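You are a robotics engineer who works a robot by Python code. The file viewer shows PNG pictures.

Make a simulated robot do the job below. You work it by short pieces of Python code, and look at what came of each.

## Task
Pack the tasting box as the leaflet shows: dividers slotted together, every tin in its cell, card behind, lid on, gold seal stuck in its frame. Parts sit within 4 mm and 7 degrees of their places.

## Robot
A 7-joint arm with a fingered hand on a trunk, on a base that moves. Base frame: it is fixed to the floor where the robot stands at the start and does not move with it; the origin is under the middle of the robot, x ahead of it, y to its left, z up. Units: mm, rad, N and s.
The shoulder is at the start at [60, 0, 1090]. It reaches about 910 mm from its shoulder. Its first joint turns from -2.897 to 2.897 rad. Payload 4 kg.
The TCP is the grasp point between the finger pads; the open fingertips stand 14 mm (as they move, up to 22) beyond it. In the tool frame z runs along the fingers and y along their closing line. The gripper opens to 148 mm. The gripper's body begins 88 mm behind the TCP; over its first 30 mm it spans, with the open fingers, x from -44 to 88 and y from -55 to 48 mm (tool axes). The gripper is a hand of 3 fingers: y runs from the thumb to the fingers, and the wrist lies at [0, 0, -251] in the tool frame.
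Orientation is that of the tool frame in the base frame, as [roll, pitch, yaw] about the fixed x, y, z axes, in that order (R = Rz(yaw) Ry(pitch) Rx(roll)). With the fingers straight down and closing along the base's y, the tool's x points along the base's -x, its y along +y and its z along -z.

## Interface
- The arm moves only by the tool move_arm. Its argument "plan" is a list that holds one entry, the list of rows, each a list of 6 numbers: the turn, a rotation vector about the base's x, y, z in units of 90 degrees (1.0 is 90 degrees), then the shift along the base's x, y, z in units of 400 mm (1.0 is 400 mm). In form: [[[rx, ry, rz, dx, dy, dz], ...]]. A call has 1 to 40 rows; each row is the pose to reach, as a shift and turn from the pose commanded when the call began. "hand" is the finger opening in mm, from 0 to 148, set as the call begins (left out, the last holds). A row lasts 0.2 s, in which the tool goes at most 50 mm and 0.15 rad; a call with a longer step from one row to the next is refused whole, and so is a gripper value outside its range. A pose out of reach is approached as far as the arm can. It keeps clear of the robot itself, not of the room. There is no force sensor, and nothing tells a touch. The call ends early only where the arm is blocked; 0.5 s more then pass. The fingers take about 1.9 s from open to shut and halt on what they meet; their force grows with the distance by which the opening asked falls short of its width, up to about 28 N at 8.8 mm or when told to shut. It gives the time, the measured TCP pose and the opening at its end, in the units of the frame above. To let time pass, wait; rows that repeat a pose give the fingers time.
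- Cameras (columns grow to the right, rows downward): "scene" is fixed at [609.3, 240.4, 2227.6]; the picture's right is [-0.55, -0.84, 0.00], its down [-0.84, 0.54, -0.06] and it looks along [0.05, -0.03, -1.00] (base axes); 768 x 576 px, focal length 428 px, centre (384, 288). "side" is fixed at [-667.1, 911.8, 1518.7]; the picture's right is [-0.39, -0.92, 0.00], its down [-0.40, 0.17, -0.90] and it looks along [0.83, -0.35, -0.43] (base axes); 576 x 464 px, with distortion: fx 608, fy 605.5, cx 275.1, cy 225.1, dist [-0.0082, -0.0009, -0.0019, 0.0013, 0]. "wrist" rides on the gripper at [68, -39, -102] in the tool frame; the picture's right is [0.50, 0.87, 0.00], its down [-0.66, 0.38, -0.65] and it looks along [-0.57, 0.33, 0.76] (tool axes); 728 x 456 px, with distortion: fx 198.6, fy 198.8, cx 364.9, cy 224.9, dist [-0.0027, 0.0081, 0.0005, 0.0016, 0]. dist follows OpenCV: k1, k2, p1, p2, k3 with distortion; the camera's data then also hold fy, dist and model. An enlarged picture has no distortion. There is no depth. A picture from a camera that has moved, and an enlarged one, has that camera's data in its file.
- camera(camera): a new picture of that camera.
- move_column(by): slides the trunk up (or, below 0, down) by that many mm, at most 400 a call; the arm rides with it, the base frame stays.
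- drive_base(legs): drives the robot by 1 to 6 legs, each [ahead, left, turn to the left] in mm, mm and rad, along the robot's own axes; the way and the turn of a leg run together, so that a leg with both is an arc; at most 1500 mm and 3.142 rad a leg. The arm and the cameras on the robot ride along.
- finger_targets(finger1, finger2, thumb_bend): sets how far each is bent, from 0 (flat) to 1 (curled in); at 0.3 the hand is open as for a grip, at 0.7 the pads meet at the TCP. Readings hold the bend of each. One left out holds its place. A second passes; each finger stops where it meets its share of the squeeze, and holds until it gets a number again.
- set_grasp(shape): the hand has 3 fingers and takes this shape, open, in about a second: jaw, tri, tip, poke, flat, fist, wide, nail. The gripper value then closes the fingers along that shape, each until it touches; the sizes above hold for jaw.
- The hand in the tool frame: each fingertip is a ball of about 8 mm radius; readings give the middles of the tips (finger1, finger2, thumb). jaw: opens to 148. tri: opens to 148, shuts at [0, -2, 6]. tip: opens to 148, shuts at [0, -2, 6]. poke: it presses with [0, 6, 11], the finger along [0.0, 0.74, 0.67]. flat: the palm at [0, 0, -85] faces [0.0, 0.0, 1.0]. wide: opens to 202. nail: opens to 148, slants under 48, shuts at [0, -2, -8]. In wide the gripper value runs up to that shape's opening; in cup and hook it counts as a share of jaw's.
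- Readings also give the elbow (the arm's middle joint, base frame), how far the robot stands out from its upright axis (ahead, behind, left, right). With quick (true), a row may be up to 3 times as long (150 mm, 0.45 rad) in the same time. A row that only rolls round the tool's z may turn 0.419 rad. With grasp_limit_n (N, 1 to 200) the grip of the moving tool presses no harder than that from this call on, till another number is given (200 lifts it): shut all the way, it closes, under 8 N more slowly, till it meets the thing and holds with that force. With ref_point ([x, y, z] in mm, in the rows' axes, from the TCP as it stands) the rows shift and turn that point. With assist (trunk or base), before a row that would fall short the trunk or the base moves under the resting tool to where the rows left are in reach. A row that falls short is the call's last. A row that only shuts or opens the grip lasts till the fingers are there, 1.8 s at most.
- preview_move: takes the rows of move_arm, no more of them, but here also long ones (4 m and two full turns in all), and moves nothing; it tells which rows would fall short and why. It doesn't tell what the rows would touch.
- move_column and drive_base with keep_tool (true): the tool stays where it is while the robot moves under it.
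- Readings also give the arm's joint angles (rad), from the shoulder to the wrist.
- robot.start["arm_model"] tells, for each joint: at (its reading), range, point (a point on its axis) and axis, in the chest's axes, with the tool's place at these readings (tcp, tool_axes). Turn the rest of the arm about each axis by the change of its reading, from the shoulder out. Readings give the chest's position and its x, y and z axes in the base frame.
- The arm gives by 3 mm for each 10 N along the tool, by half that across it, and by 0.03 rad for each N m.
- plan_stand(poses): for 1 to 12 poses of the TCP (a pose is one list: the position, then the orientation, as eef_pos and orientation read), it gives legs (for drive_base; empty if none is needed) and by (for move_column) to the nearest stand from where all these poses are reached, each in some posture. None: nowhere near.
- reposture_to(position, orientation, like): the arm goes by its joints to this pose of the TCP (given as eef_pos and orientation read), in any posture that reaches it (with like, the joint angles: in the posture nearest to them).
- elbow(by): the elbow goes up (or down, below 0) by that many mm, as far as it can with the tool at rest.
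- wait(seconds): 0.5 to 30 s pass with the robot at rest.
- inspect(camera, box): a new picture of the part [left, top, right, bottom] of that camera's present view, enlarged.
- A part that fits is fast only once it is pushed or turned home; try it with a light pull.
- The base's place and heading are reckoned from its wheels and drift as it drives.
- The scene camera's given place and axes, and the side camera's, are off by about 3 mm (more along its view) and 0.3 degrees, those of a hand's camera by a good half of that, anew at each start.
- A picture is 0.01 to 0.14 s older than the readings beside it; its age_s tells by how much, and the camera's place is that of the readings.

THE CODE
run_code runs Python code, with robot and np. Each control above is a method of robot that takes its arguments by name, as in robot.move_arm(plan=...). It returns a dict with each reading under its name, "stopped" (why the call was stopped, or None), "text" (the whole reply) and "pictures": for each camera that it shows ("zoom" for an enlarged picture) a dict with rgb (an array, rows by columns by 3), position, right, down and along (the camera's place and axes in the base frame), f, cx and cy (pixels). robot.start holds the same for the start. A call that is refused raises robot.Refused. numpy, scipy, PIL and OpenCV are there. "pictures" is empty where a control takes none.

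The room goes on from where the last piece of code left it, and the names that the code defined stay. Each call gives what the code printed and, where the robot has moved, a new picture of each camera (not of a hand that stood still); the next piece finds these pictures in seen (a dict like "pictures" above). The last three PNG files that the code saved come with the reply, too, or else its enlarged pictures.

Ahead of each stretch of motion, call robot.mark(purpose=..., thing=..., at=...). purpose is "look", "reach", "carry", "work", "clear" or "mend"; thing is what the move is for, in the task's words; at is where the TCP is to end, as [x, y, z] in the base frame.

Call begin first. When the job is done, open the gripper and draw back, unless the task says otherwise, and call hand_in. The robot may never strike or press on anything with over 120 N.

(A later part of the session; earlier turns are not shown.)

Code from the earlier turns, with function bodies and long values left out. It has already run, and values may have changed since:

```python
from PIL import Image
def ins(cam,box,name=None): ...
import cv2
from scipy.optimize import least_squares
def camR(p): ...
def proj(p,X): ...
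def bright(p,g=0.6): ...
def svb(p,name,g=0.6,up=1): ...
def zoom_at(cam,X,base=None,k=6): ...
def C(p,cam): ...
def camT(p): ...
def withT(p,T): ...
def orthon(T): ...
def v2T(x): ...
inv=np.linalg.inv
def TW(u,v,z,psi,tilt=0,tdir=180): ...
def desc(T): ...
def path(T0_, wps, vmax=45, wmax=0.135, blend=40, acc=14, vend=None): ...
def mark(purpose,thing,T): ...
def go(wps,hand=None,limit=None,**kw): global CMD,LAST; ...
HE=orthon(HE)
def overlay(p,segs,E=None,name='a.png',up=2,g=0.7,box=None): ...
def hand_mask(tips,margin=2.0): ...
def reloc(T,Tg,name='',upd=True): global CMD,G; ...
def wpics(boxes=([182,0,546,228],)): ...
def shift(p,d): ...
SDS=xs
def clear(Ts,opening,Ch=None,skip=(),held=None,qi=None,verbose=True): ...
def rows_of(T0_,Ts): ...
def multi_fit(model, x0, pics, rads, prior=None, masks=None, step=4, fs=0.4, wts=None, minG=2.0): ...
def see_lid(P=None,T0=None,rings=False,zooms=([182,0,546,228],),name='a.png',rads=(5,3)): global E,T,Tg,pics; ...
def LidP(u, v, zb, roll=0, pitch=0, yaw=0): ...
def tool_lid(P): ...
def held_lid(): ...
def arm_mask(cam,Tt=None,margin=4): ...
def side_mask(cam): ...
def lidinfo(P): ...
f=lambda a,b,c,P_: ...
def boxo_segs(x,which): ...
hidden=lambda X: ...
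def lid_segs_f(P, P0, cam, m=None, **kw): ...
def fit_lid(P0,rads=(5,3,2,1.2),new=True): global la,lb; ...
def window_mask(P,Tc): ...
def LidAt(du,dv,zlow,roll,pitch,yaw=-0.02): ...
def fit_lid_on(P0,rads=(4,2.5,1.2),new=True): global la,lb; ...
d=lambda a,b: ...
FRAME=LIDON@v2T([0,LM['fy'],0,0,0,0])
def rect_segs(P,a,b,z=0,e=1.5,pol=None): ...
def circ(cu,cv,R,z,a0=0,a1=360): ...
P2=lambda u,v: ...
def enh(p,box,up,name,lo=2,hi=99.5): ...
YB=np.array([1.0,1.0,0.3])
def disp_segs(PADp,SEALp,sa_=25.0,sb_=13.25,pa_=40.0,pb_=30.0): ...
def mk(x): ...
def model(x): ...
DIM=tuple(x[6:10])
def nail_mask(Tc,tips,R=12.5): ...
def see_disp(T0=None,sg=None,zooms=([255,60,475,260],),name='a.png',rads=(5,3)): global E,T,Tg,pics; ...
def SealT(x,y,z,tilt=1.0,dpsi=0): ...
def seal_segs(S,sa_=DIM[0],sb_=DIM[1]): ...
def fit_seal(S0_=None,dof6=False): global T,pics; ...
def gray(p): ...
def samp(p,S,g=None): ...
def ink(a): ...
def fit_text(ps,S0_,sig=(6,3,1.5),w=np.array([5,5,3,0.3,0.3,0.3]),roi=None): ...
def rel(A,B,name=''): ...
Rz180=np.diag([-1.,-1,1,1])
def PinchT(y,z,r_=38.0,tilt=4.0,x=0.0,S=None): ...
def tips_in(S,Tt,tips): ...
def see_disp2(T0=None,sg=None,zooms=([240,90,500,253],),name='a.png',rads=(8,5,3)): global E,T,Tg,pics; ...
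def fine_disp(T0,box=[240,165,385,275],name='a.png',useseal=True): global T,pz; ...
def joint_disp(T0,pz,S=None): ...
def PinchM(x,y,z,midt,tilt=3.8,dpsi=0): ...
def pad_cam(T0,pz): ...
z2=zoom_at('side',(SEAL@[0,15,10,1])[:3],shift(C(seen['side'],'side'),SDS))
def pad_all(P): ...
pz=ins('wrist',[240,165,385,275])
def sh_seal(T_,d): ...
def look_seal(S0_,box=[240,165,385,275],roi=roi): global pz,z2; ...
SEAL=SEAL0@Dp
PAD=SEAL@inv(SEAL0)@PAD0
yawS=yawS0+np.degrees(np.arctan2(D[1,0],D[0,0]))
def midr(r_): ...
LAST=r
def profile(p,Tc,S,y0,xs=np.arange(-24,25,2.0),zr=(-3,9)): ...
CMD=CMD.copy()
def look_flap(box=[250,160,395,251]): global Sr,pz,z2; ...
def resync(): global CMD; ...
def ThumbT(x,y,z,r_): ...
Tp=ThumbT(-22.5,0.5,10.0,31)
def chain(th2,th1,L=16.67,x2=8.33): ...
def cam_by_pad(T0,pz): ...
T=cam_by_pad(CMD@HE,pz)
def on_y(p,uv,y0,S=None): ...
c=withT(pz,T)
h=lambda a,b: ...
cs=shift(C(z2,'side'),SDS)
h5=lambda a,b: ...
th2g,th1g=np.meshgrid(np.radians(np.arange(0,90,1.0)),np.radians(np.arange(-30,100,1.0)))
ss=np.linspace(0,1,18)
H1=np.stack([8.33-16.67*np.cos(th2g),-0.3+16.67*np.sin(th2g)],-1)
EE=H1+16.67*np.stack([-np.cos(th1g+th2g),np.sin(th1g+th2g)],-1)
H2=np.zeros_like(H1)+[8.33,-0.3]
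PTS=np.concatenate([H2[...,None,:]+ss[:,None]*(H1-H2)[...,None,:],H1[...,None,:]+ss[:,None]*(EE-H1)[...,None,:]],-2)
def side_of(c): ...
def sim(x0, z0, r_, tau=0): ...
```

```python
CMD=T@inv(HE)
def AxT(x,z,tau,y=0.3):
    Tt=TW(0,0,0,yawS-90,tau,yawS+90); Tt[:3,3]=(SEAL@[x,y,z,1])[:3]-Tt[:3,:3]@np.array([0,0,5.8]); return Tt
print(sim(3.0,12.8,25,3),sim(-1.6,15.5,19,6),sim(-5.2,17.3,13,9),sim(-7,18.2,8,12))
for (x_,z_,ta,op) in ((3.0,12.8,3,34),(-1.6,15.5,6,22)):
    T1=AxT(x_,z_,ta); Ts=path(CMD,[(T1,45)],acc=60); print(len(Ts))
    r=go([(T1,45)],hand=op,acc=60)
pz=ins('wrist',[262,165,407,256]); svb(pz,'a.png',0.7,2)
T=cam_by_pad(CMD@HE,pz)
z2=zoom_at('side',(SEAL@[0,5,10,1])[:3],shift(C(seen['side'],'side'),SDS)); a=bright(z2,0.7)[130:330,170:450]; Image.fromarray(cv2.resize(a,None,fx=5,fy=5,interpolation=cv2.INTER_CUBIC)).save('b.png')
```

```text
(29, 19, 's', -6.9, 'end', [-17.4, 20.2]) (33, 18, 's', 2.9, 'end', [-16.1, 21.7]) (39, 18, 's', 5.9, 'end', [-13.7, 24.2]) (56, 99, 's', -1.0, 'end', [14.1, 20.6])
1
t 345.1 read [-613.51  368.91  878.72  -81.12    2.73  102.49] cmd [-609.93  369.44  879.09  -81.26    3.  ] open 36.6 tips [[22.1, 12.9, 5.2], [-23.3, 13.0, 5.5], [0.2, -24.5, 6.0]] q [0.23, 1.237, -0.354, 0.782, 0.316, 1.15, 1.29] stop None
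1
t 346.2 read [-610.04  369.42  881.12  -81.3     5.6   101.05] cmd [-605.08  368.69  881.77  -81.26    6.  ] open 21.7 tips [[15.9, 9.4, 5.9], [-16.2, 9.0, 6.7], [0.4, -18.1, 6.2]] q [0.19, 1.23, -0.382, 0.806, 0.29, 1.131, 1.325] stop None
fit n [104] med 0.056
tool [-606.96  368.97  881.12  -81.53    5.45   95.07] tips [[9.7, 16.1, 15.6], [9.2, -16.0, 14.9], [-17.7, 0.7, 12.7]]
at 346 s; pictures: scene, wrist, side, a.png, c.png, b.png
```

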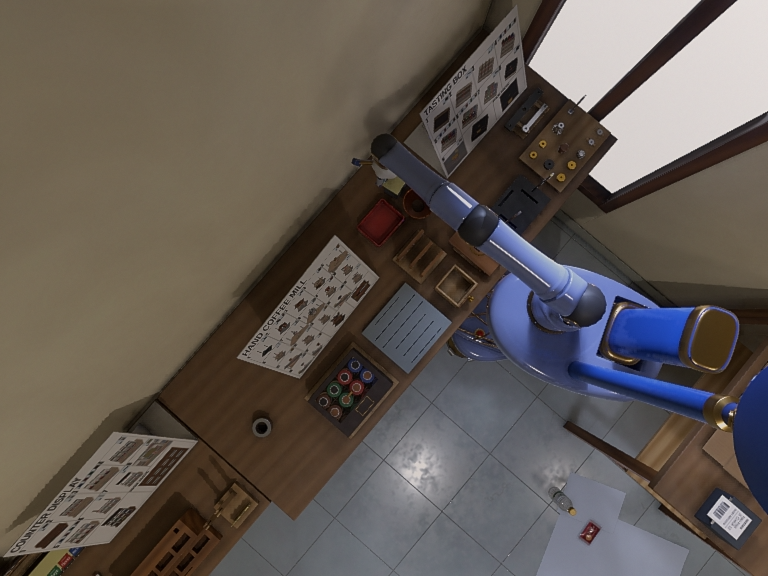

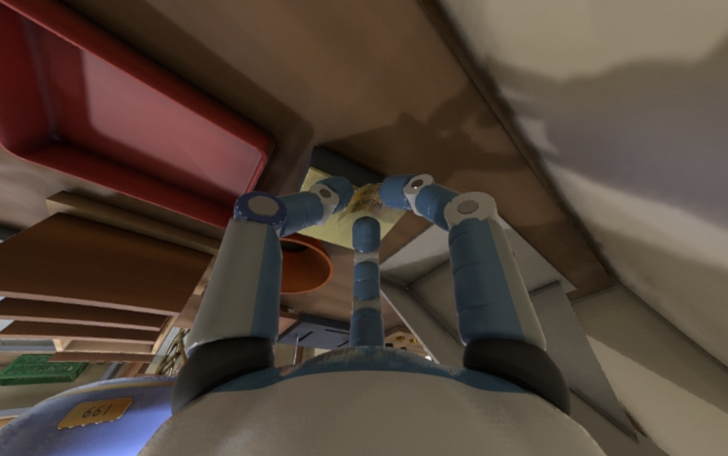

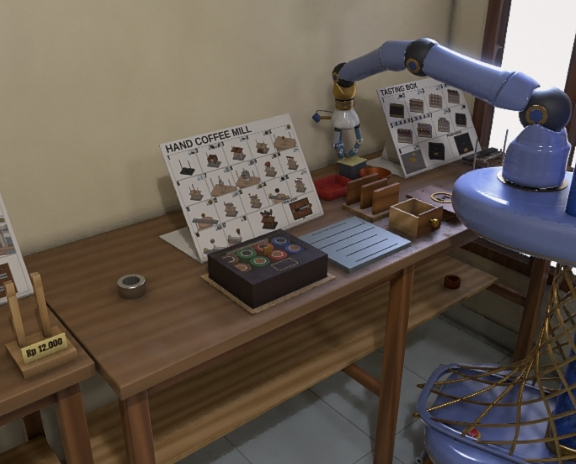

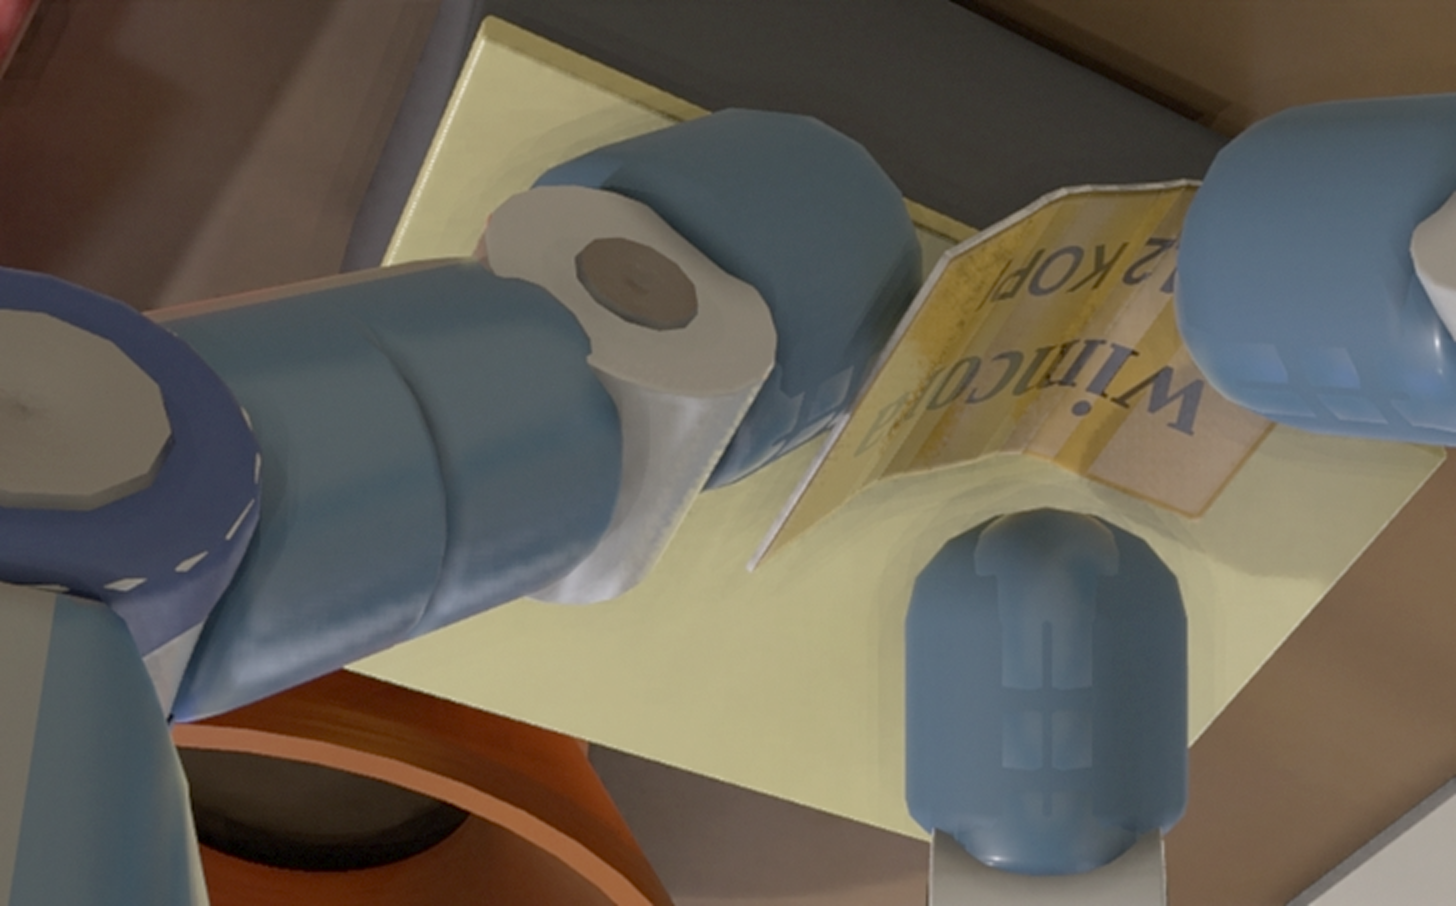

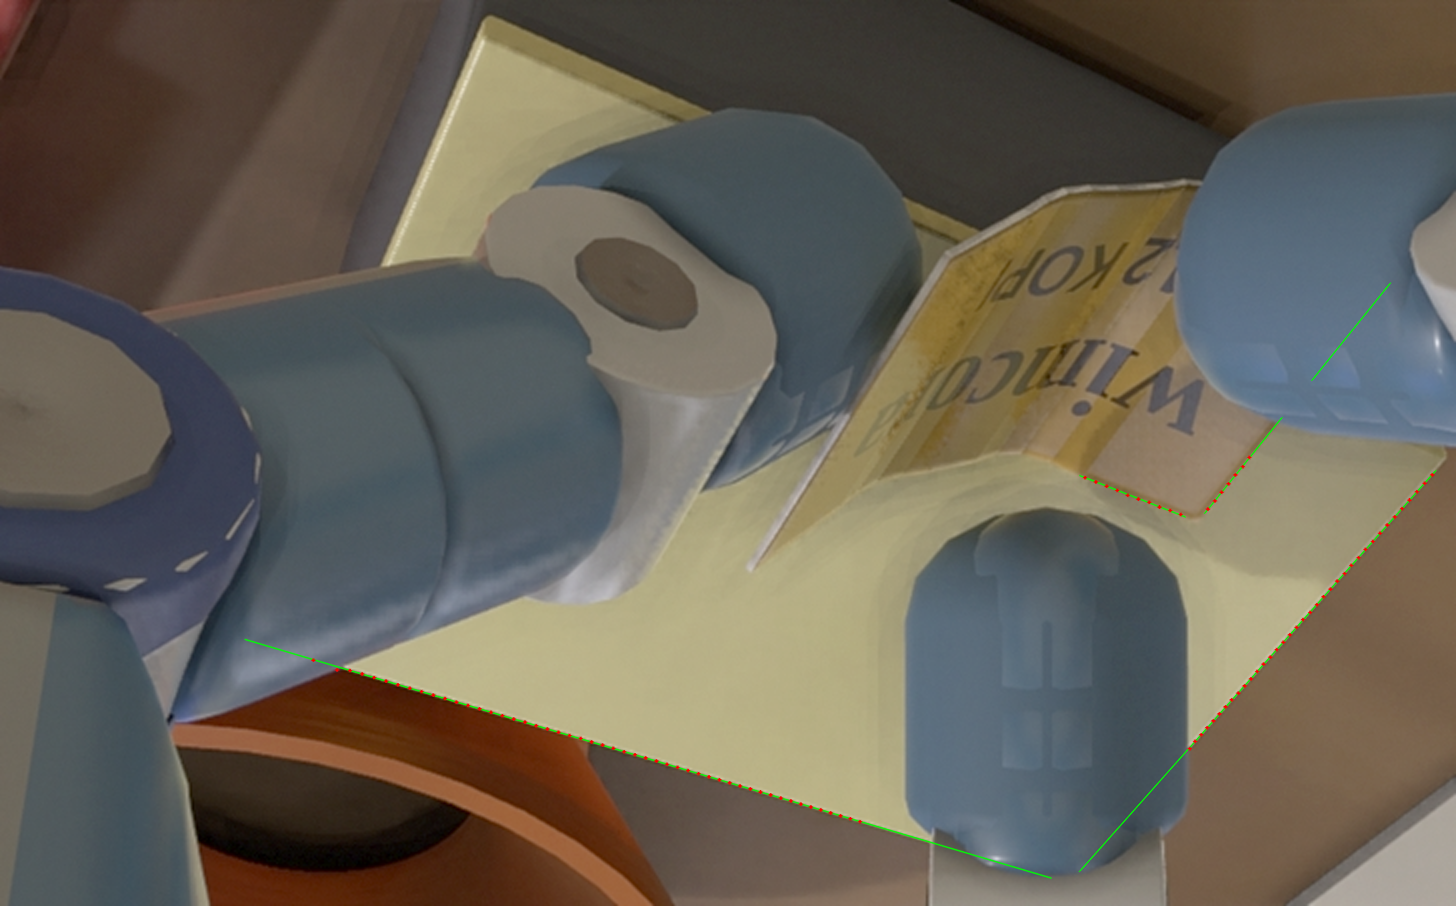

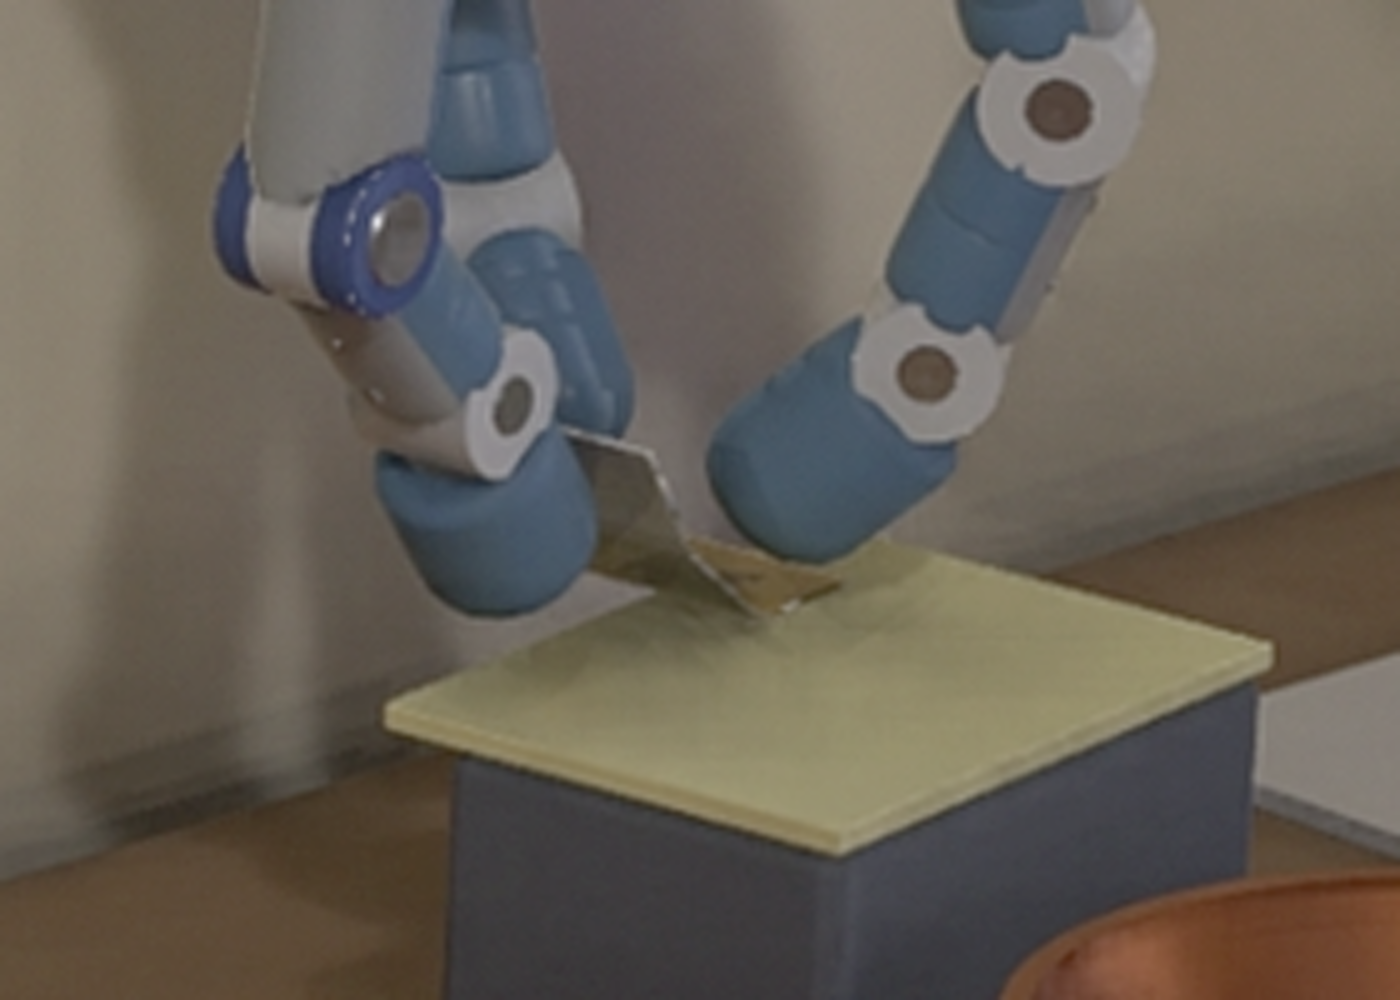

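```python
c=withT(pz,T); print('far',[on_y(c,h(*q),13.4).tolist() for q in [(947,255),(1062,192)]],'near',[on_y(c,h(*q),-13.4).tolist() for q in [(752,570),(860,490),(1020,452)]])
CMD=T@inv(HE)
r=go([(AxT(-4.8,17.8,9.5),8)],hand=16,acc=60)
r=go([(AxT(-5.6,18.6,10.3),1)],hand=0,limit=8)
pz=ins('wrist',[282,165,427,256]); svb(pz,'a.png',0.7,2)
T=cam_by_pad(CMD@HE,pz)
z2=zoom_at('side',(SEAL@[0,5,10,1])[:3],shift(C(seen['side'],'side'),SDS)); a=bright(z2,0.7)[130:330,170:450]; Image.fromarray(cv2.resize(a,None,fx=5,fy=5,interpolation=cv2.INTER_CUBIC)).save('b.png')
```

```text
far [[-13.4, 13.4, 23.5], [-4.5, 13.4, 10.4]] near [[-13.4, -13.4, 23.8], [-5.4, -13.4, 11.8], [8.6, -13.4, 0.2]]
t 347.3 read [-603.32  367.52  885.32  -81.24    9.89   99.43] cmd [-601.57  368.15  884.02  -81.26    9.5 ] open 17.2 tips [[12.2, 6.6, 3.9], [-10.6, 5.8, 3.7], [0.6, -14.2, 5.5]] q [0.133, 1.222, -0.426, 0.834, 0.253, 1.114, 1.375] stop None
t 348.8 read [-603.36  368.12  885.22  -81.13   10.86   99.78] cmd [-600.7   368.02  884.81  -81.26   10.3 ] open 0.2 tips [[6.1, 3.7, 5.0], [-6.1, 4.0, 6.4], [-0.2, -8.4, 6.2]] q [0.119, 1.22, -0.435, 0.841, 0.244, 1.105, 1.388] stop None
fit n [64] med 0.043
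tool [-600.29  367.45  884.65  -81.48   10.65   97.48] tips [[-2.5, 5.9, 19.9], [-2.0, -6.3, 18.6], [-14.2, -0.4, 16.5]]
at 349 s; pictures: scene, wrist, side, a.png, c.png, b.png
```

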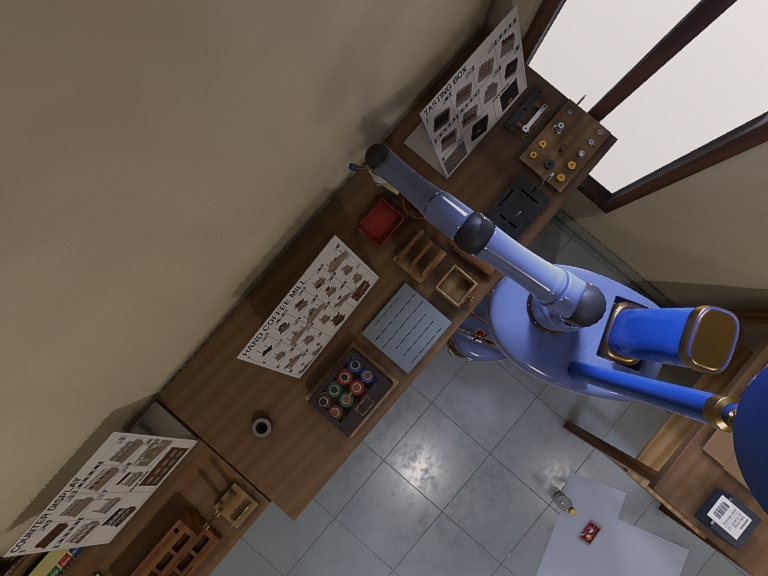

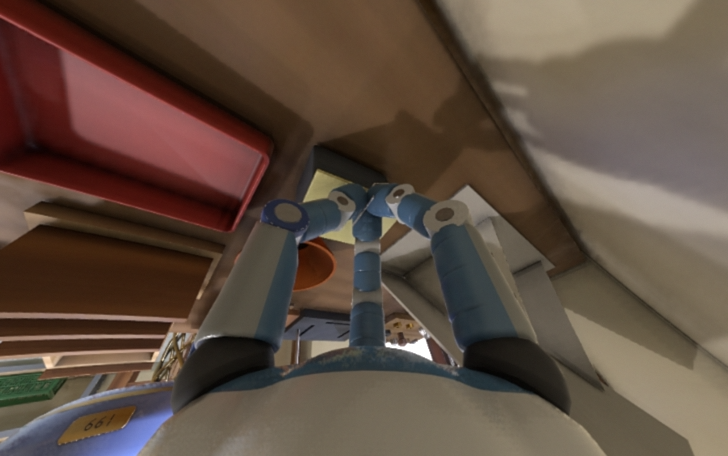

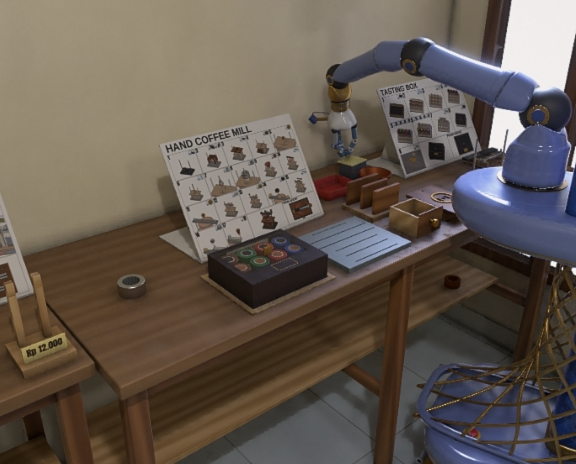

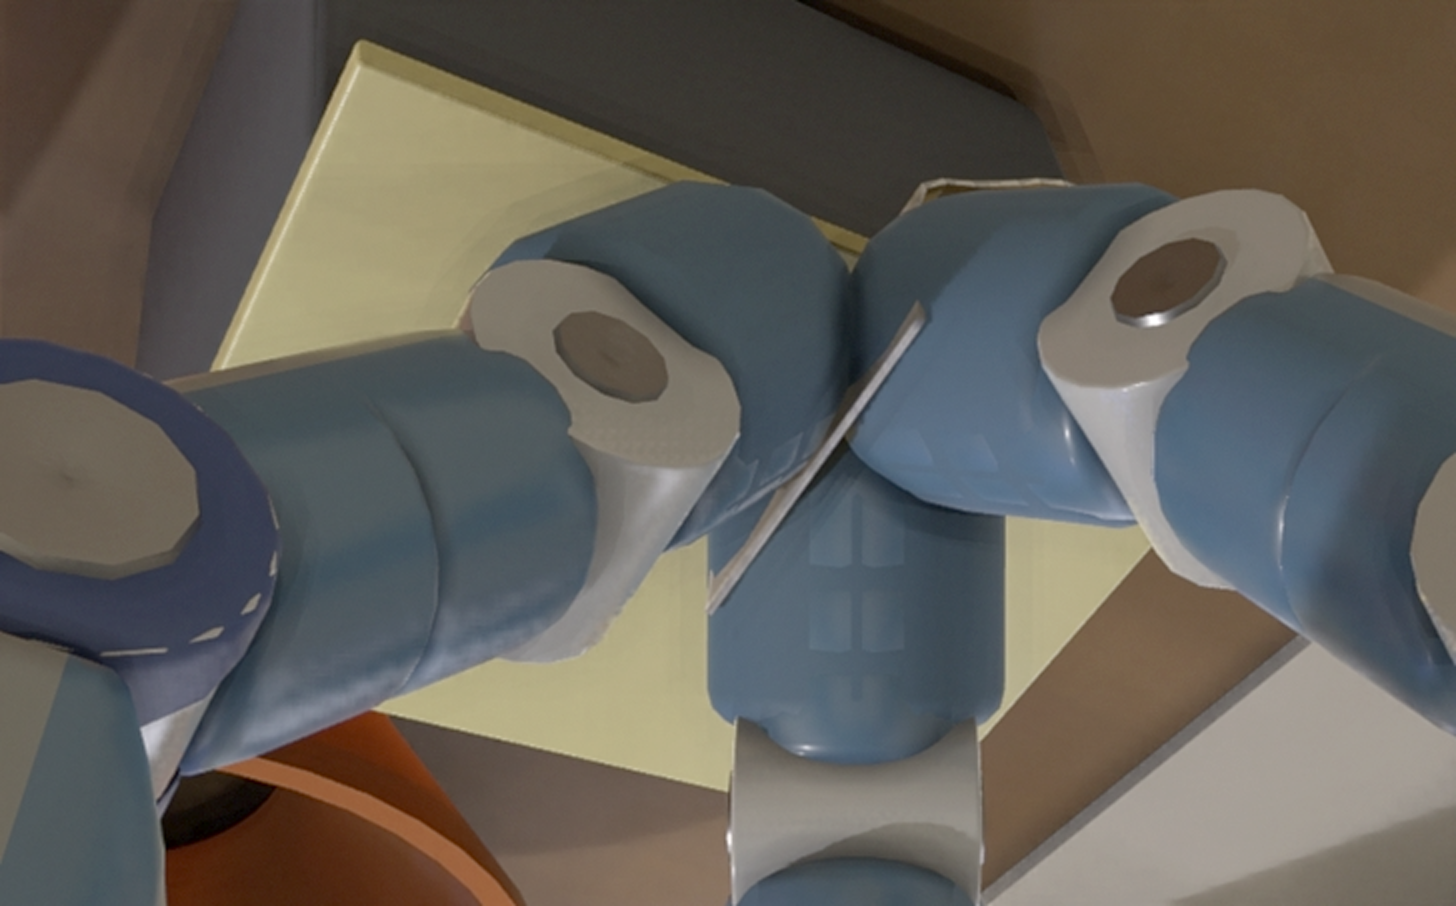

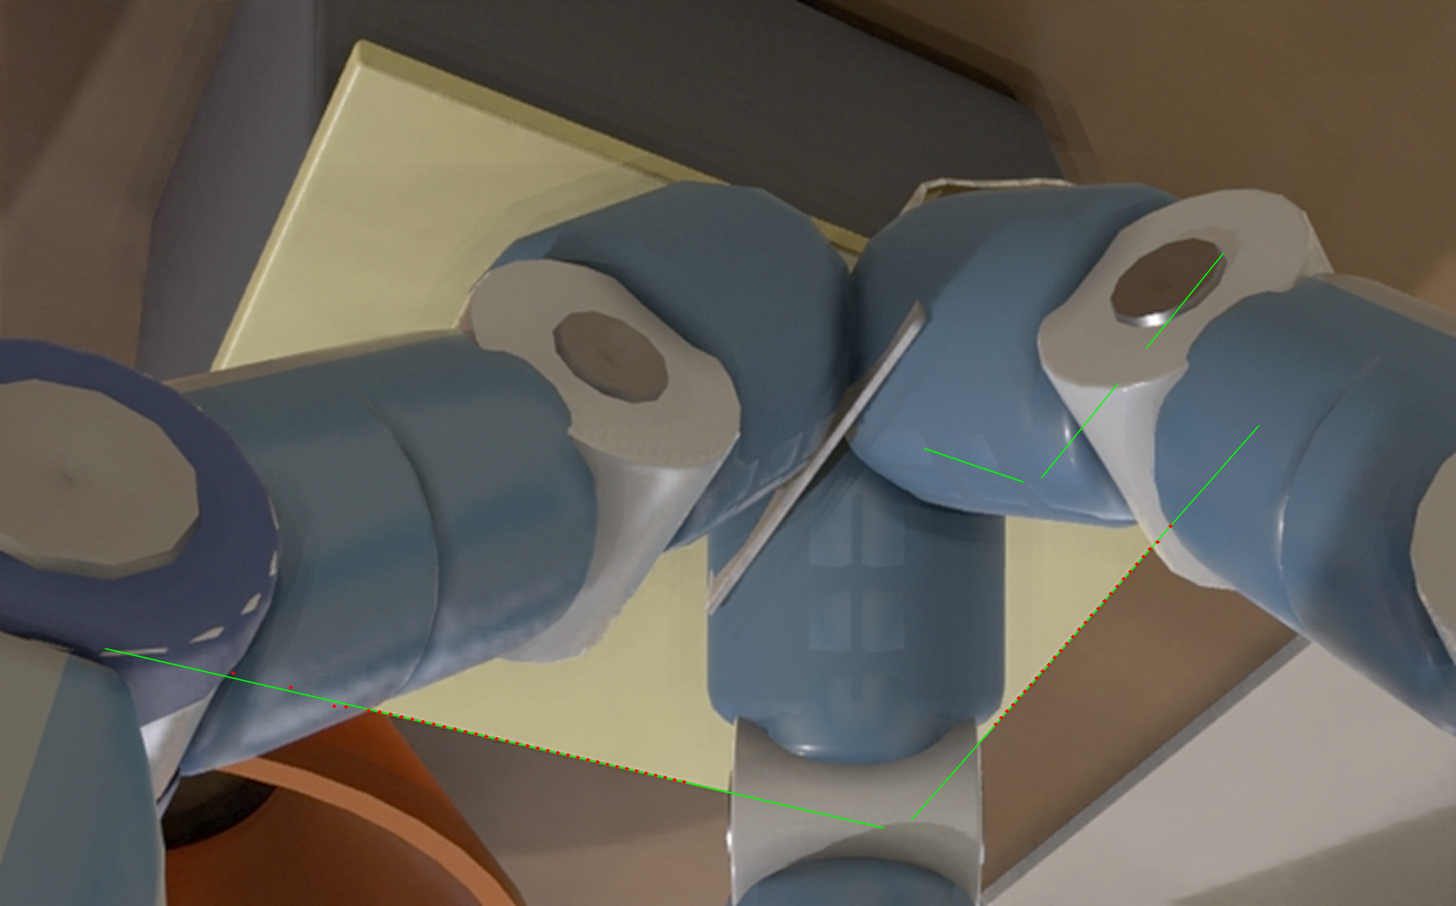

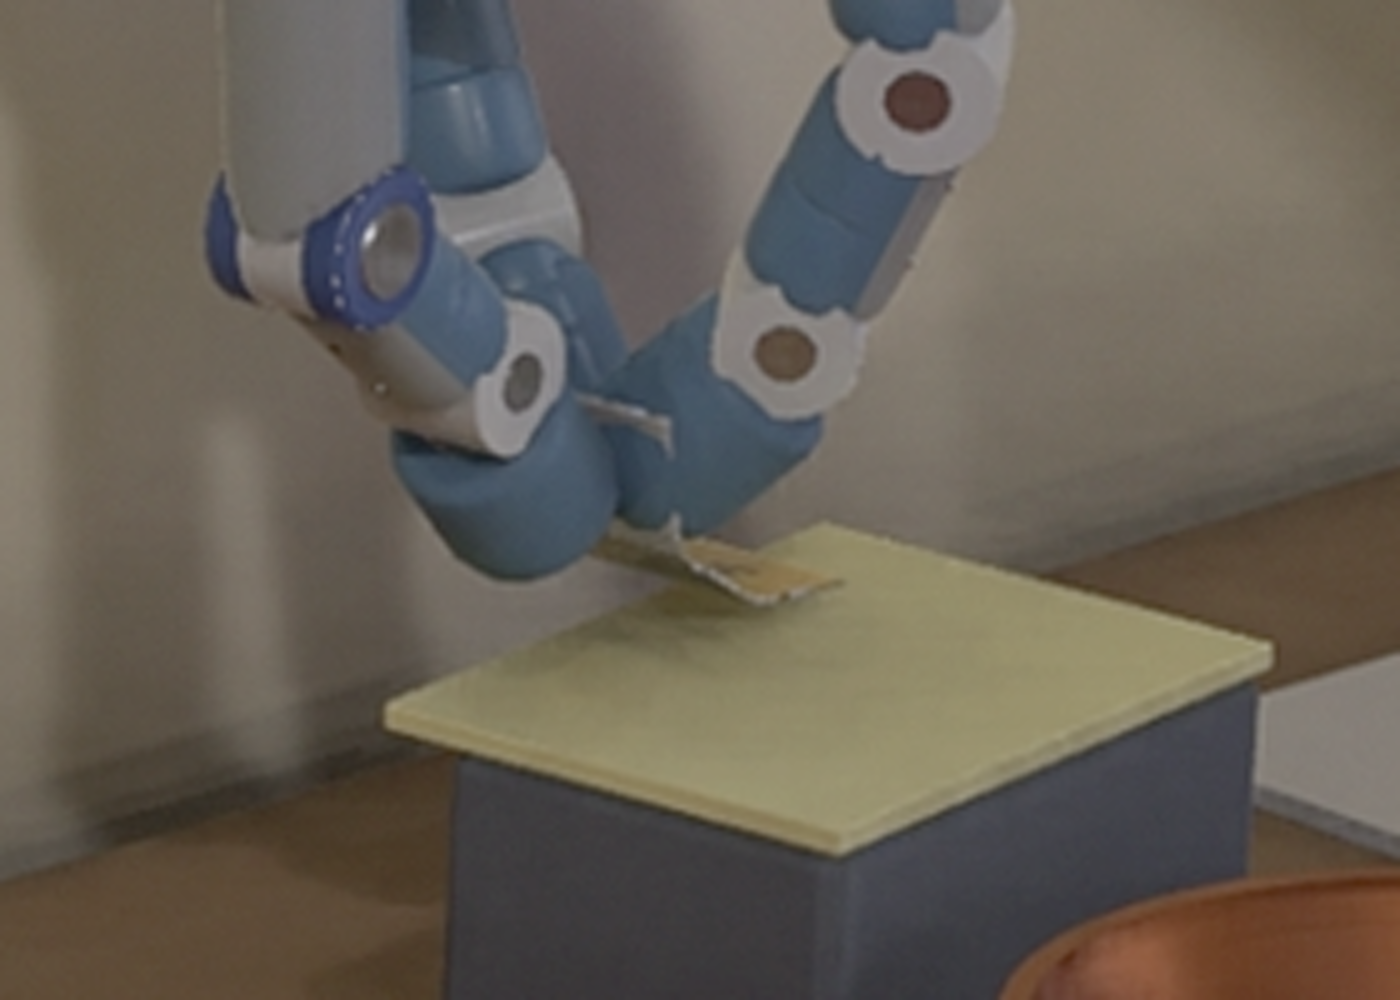

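```python
Tpick=T@inv(HE); c=withT(pz,T); cs=shift(C(z2,'side'),SDS)
print('top edge far/near',on_y(c,h(921,306),13.4),on_y(c,h(710,608),-13.4),' far hinge',on_y(c,h(925,184),13.4))
print('side near',[on_y(cs,h5(*q),-13.4).tolist() for q in [(667,420),(675,520),(692,562),(765,601),(845,582)]])
CMD=Tpick
Tl=AxT(0,62,3)
mark('carry','gold seal',Tl)
r=go([(AxT(-3.5,30,9),5),(Tl,14)],blend=5)
pz=ins('wrist',[282,150,427,241]); svb(pz,'a.png',0.7,2)
z2=zoom_at('side',(SEAL@[0,5,35,1])[:3],shift(C(seen['side'],'side'),SDS)); a=bright(z2,0.7)[110:360,150:450]; Image.fromarray(cv2.resize(a,None,fx=4,fy=4,interpolation=cv2.INTER_CUBIC)).save('b.png')
```

```text
top edge far/near [-8.8 13.4 25.2] [ -9.2 -13.4  26.1]  far hinge [-5.1 13.4 10.2]
side near [[-11.9, -13.4, 26.8], [-9.5, -13.4, 14.8], [-6.0, -13.4, 9.2], [8.1, -13.4, 1.1], [23.0, -13.4, -0.6]]
t 350.4 read [-609.98  370.05  929.42  -80.73    3.27  112.43] cmd [-606.96  368.98  928.29  -81.26    3.  ] open 0.1 tips [[6.1, 3.7, 5.0], [-6.1, 4.0, 6.4], [-0.2, -8.4, 6.2]] q [0.216, 1.154, -0.367, 0.803, 0.304, 1.204, 1.288] stop None
at 350 s; pictures: scene, wrist, side, a.png, b.png
```

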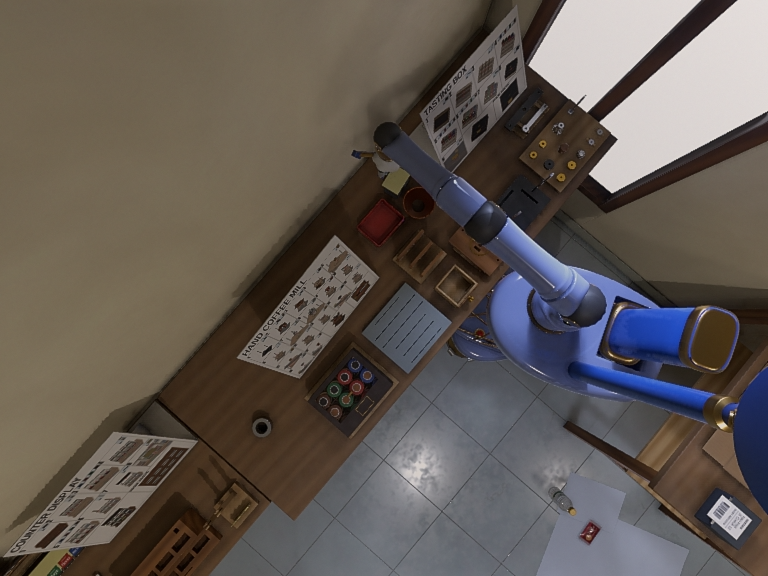

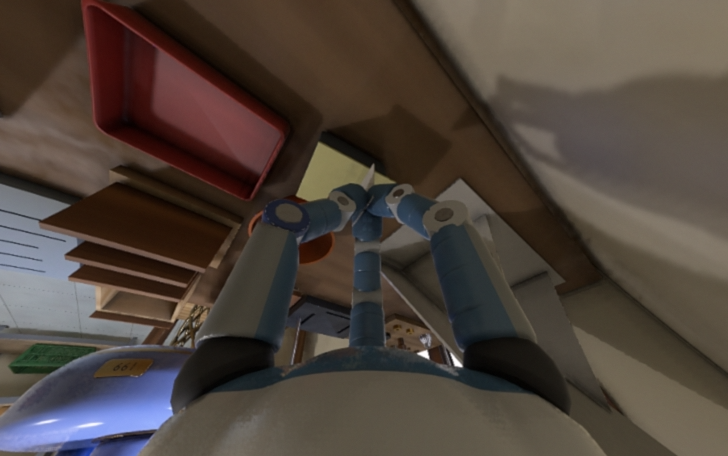

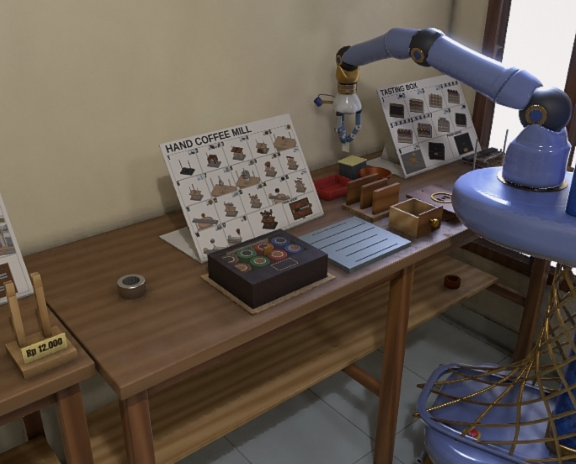

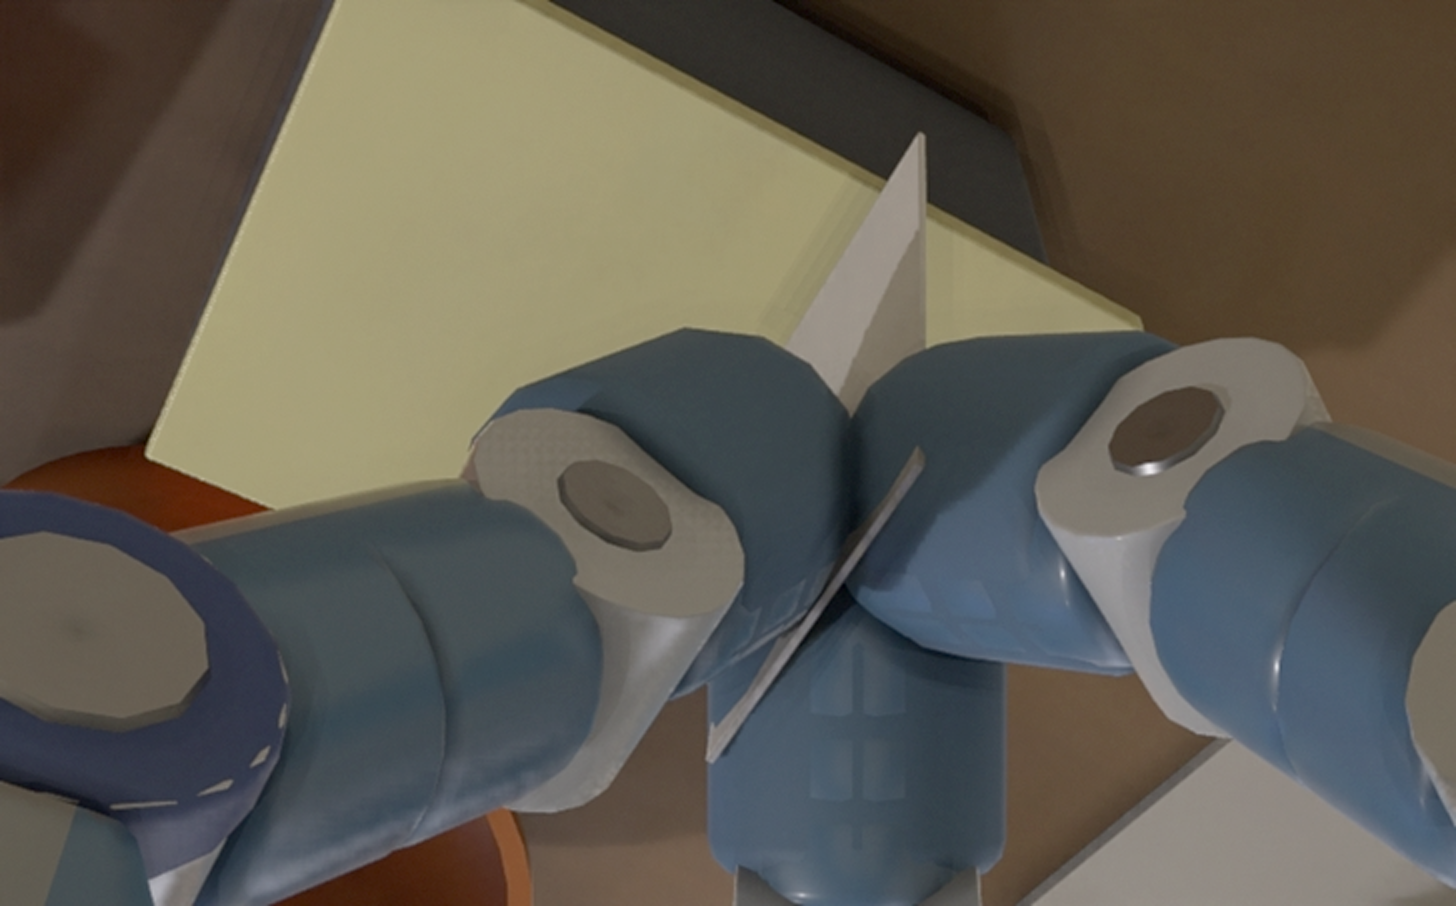

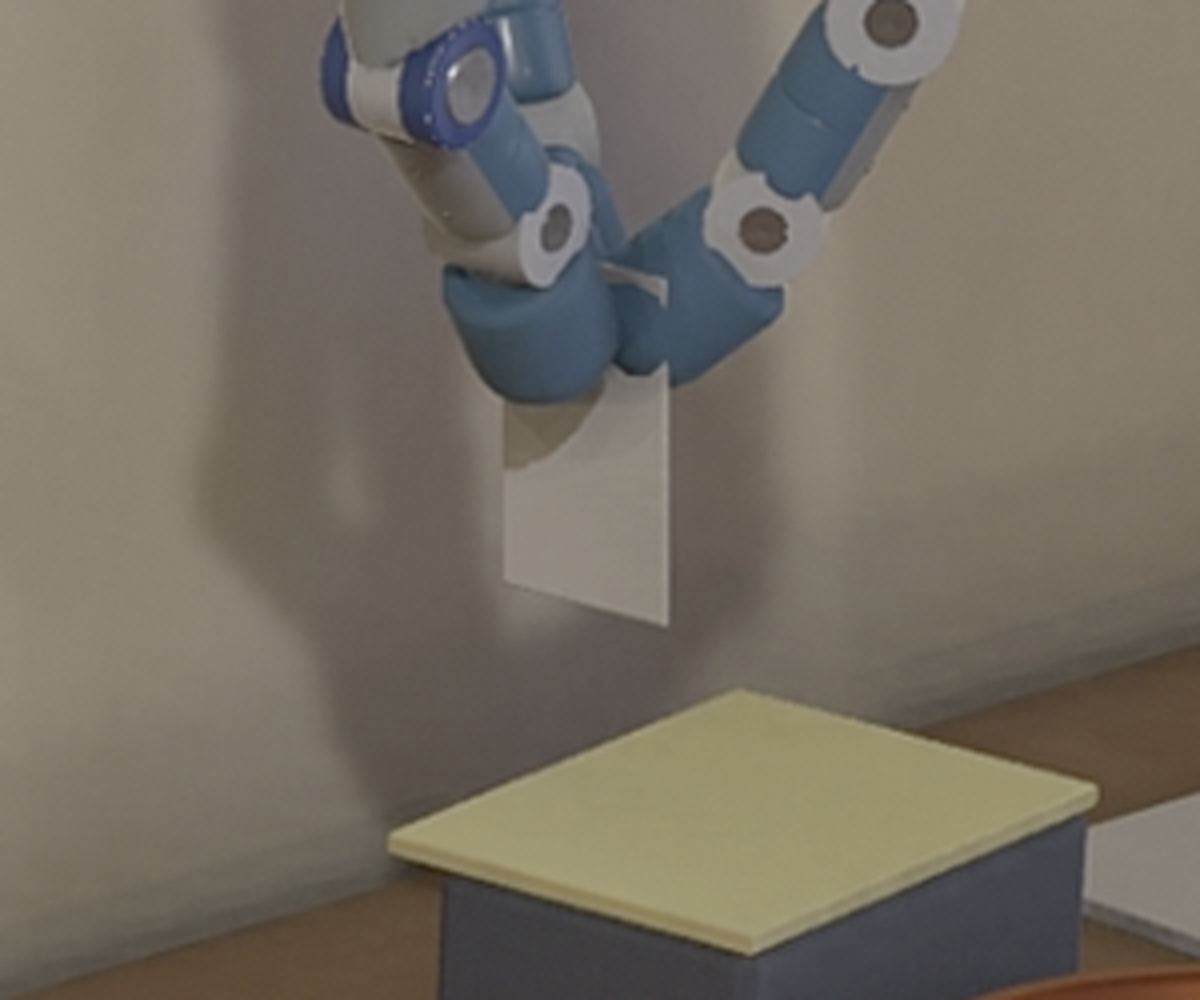

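```python
pz_h,z2_h=pz,z2
pics=wpics([]); Tg=orthon(camT(pics[0]))
Tc=CMD@HE; mm=hand_mask(LAST['fingertips'],0.3)(Tc); sg=pad_all(PAD); sg=[sg[0],sg[2],((PAD@[-38,DIM[3]-0.3,0,1])[:3],(PAD@[-14,DIM[3]-0.3,0,1])[:3],(-PAD[:3,1],YB)),((PAD@[6,DIM[3]-0.3,0,1])[:3],(PAD@[30,DIM[3]-0.3,0,1])[:3],(-PAD[:3,1],YB))]
x,E,s=multi_fit(lambda x:[(withT(pz,Tc@v2T(x)),sg)],np.zeros(6),[pz],(10,5,2),prior=lambda x:0.3*np.r_[x[:3]/1,x[3:6]/0.004],masks=[mm],step=1)
T=Tc@v2T(x); Tt=T@inv(HE); print(desc(Tt),desc(CMD))
h4=lambda a,b:((a+0.5)/4-0.5+150,(b+0.5)/4-0.5+110)
SHn=np.eye(4); SHn[:3,:3]=np.array([[0,0,1],[1,0,0],[0,1,0.]]).T; SHn[:3,3]=[0,-1.5,23.5]
A_,B_=25.0,13.45
cw=withT(pz,HE); cs=shift(C(z2,'side'),SDS)
def ptres(y,Tt=Tt):
    S=SHn@v2T(y[:6]); P=lambda x_,y_,z_=-0.3:(S@[x_,y_,z_,1])[:3]; r_=[]
    for X,q in ((P(-A_,B_),(921,449)),(P(-A_,-B_),(710,759)),(P(A_,B_),(921,132))): r_+=list(proj(cw,X)-h(*q))
    a,b=proj(cw,np.array([P(A_,B_,-0.6),P(A_,-B_,-0.6)])); d=(b-a)/np.linalg.norm(b-a); r_.append(np.cross(np.r_[d,0],np.r_[np.array(h(787,347))-a,0])[2])
    for X,q in ((P(A_,-B_),(668,626)),(P(A_,B_),(504,581)),(P(-A_,-B_),(666,281))): r_+=list((proj(cs,(Tt@np.r_[X,1])[:3])+y[6:8]-h4(*q))*2)
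    return np.r_[r_,0.1*y[6:8]]
s=least_squares(ptres,np.zeros(8),x_scale='jac'); print(s.x.round(3),s.fun.round(1))
SH=SHn@v2T(s.x[:6]); print(SH.round(3)); print('tips in the strip frame',tips_in(SH,np.eye(4),LAST['fingertips']))
```

```text
fit n [71] med 0.037
[-607.08  369.29  928.37  -80.79    3.12   99.61] [-606.96  368.98  928.29  -81.26    3.     98.74]
[-1.24  0.45  1.16 -0.01 -0.05 -0.01 -1.16  1.42] [-1.   2.1  1.  -1.   0.6 -1.3 -0.5  0.8 -0.9  1.7  2.1 -2.5 -1.2 -0.1  0.1]
[[-0.01  1.    0.01  0.45]
 [ 0.05 -0.01  1.   -0.34]
 [ 1.    0.01 -0.05 22.26]
 [ 0.    0.    0.    1.  ]]
tips in the strip frame [[-17.1, 5.4, 5.0], [-15.5, -6.8, 5.1], [-16.4, -0.8, -7.2]]
at 350 s; pictures: none, as the robot has not moved
```

```python
reloc(T,Tg,'seal lifted')
SF=FRAME@Rz180   # target frame of the seal on the lid, z=0 on the lid's top
L3=50/3
def lay(h1,phi,dy=0.0,dyaw=0.0):
    # tool pose that puts hinge 1 at (x,z) of the target frame with the pinched part at phi degrees
    S=v2T(np.r_[0,0,0,0,np.radians(phi),0]); S[:3,3]=np.array([h1[0],dy,h1[1]])-S[:3,:3]@np.array([-L3/2,0,-0.3])
    return SF@v2T(np.r_[0,0,0,0,0,np.radians(dyaw)])@S@inv(SH)
def h1_of(al,be,xe=25.0,ze=0.3):
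    a,b=np.radians([al,be]); return np.array([xe-L3*(np.cos(a)+np.cos(b)),ze+L3*(np.sin(a)+np.sin(b))])
Thov=lay(h1_of(58,58,25.0,13),58); print(desc(Thov))
wps=[TW(-570,235,962,-42,2,90),TW(-385,70,965,5,6,270),TW(-110,-48,945,70,22,270),(Thov,30)]
Ts=path(CMD,wps,blend=90); print(len(Ts))
held=np.array([np.r_[(SH@[x_,y_,0,1])[:3],2] for x_ in (0,12,25) for y_ in (-13,0,13)])
Q=clear(Ts,0,held=held)
print(robot.preview_move(plan=[rows_of(CMD,Ts)])['text'][:400])
for al,be,ph in ((0,27,78),(0,0,84)):
    T_=lay(h1_of(al,be),ph); print(desc(T_),tips_in(SF,T_,LAST['fingertips'])); clear([T_],0,qi=Q[-1])
```

```text
vision [-607.08  369.29  928.37  -80.79    3.12   99.61] | minus cmd [-0.12  0.31  0.08  0.47]
[  1.04 -54.63 916.23  89.53  29.08 -88.07]
27
ik err 0.0 q4 min 0.81 q7 -1.0 1.39 [((11.2, 26, 83), 'lid'), ((17.4, 26, 83), 'grL'), ((19.7, 0, 85), 'pad'), ((23.6, 24, 83), 'rdL'), ((25.9, 26, 83), 'grM'), ((27.9, 0, 73), 'wall'), ((28.6, 7, 83), 'rack')]
every row is in reach
fingertips at the last pose, as now bent (base frame): [[410.0, 443.0, 916.0], [421.0, 446.0, 915.0], [418.0, 434.0, 909.0]]
[ -8.08 -54.67 884.04  89.4    9.11 -84.22] [[-3.1, 5.4, 17.5], [-2.8, -6.8, 16.0], [-15.0, -0.8, 14.4]]
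ik err 0.0 q4 min 1.16 q7 -0.47 -0.47 [((3.7, 0, 44), 'lid'), ((9.9, 0, 44), 'rdL'), ((12.6, 0, 29), 'grL'), ((19.0, 0, 23), 'tab'), ((25.4, 0, 26), 'grM'), ((26.0, 0, 28), 'rdM')]
[ -8.42 -54.68 876.52  89.36   3.2  -73.57] [[-4.0, 5.4, 9.6], [-3.7, -6.8, 8.0], [-16.1, -0.8, 7.6]]
ik err 0.0 q4 min 0.99 q7 -0.41 -0.41 [((-3.1, 0, 44), 'lid'), ((3.1, 0, 44), 'rdL'), ((5.5, 0, 29), 'grL'), ((14.7, 0, 22), 'tab'), ((17.7, 0, 26), 'grM'), ((20.1, 0, 27), 'rdM'), ((24.1, 0, 44), 'box'), ((26.1, 0, 41), 'blL')]
at 350 s; pictures: scene, wrist, side
```

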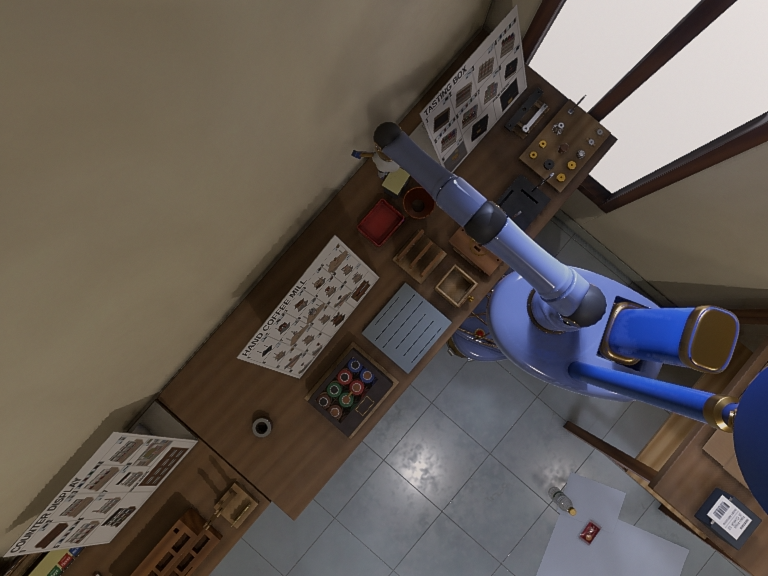

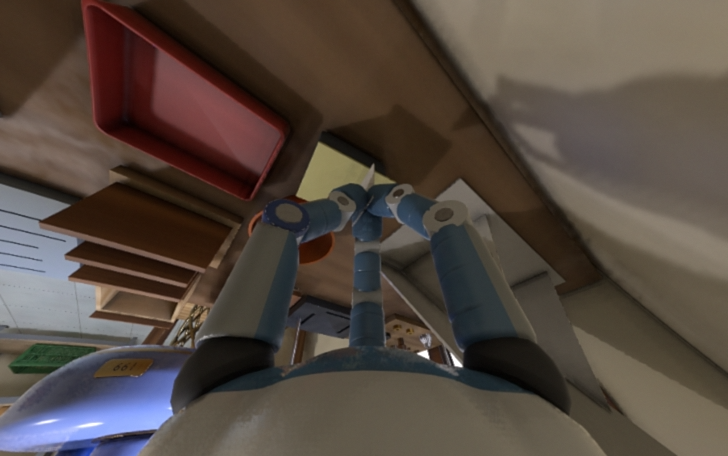

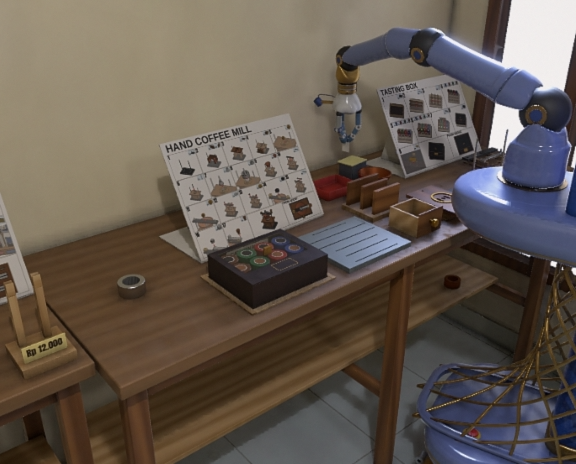

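```python
mark('carry','gold seal',lay(h1_of(0,0),84))
r=go(wps,blend=90)
pz=ins('wrist',[262,130,462,255]); svb(pz,'a.png',0.6,2)
z2=zoom_at('side',(SF@[0,0,25,1])[:3],shift(C(seen['side'],'side'),SDS)); svb(z2,'b.png',0.7,2)
```

```text
t 356.9 read [ -0.73 -56.62 917.07  89.49  29.24 -87.11] cmd [  1.04 -54.63 916.23  89.53  29.08] open 0.1 tips [[6.1, 3.7, 5.0], [-6.1, 3.7, 4.9], [-0.2, -8.4, 6.2]] q [-0.471, 0.892, 0.452, 1.545, -0.239, 0.321, -0.309] stop None
at 357 s; pictures: scene, wrist, side, a.png, b.png
```

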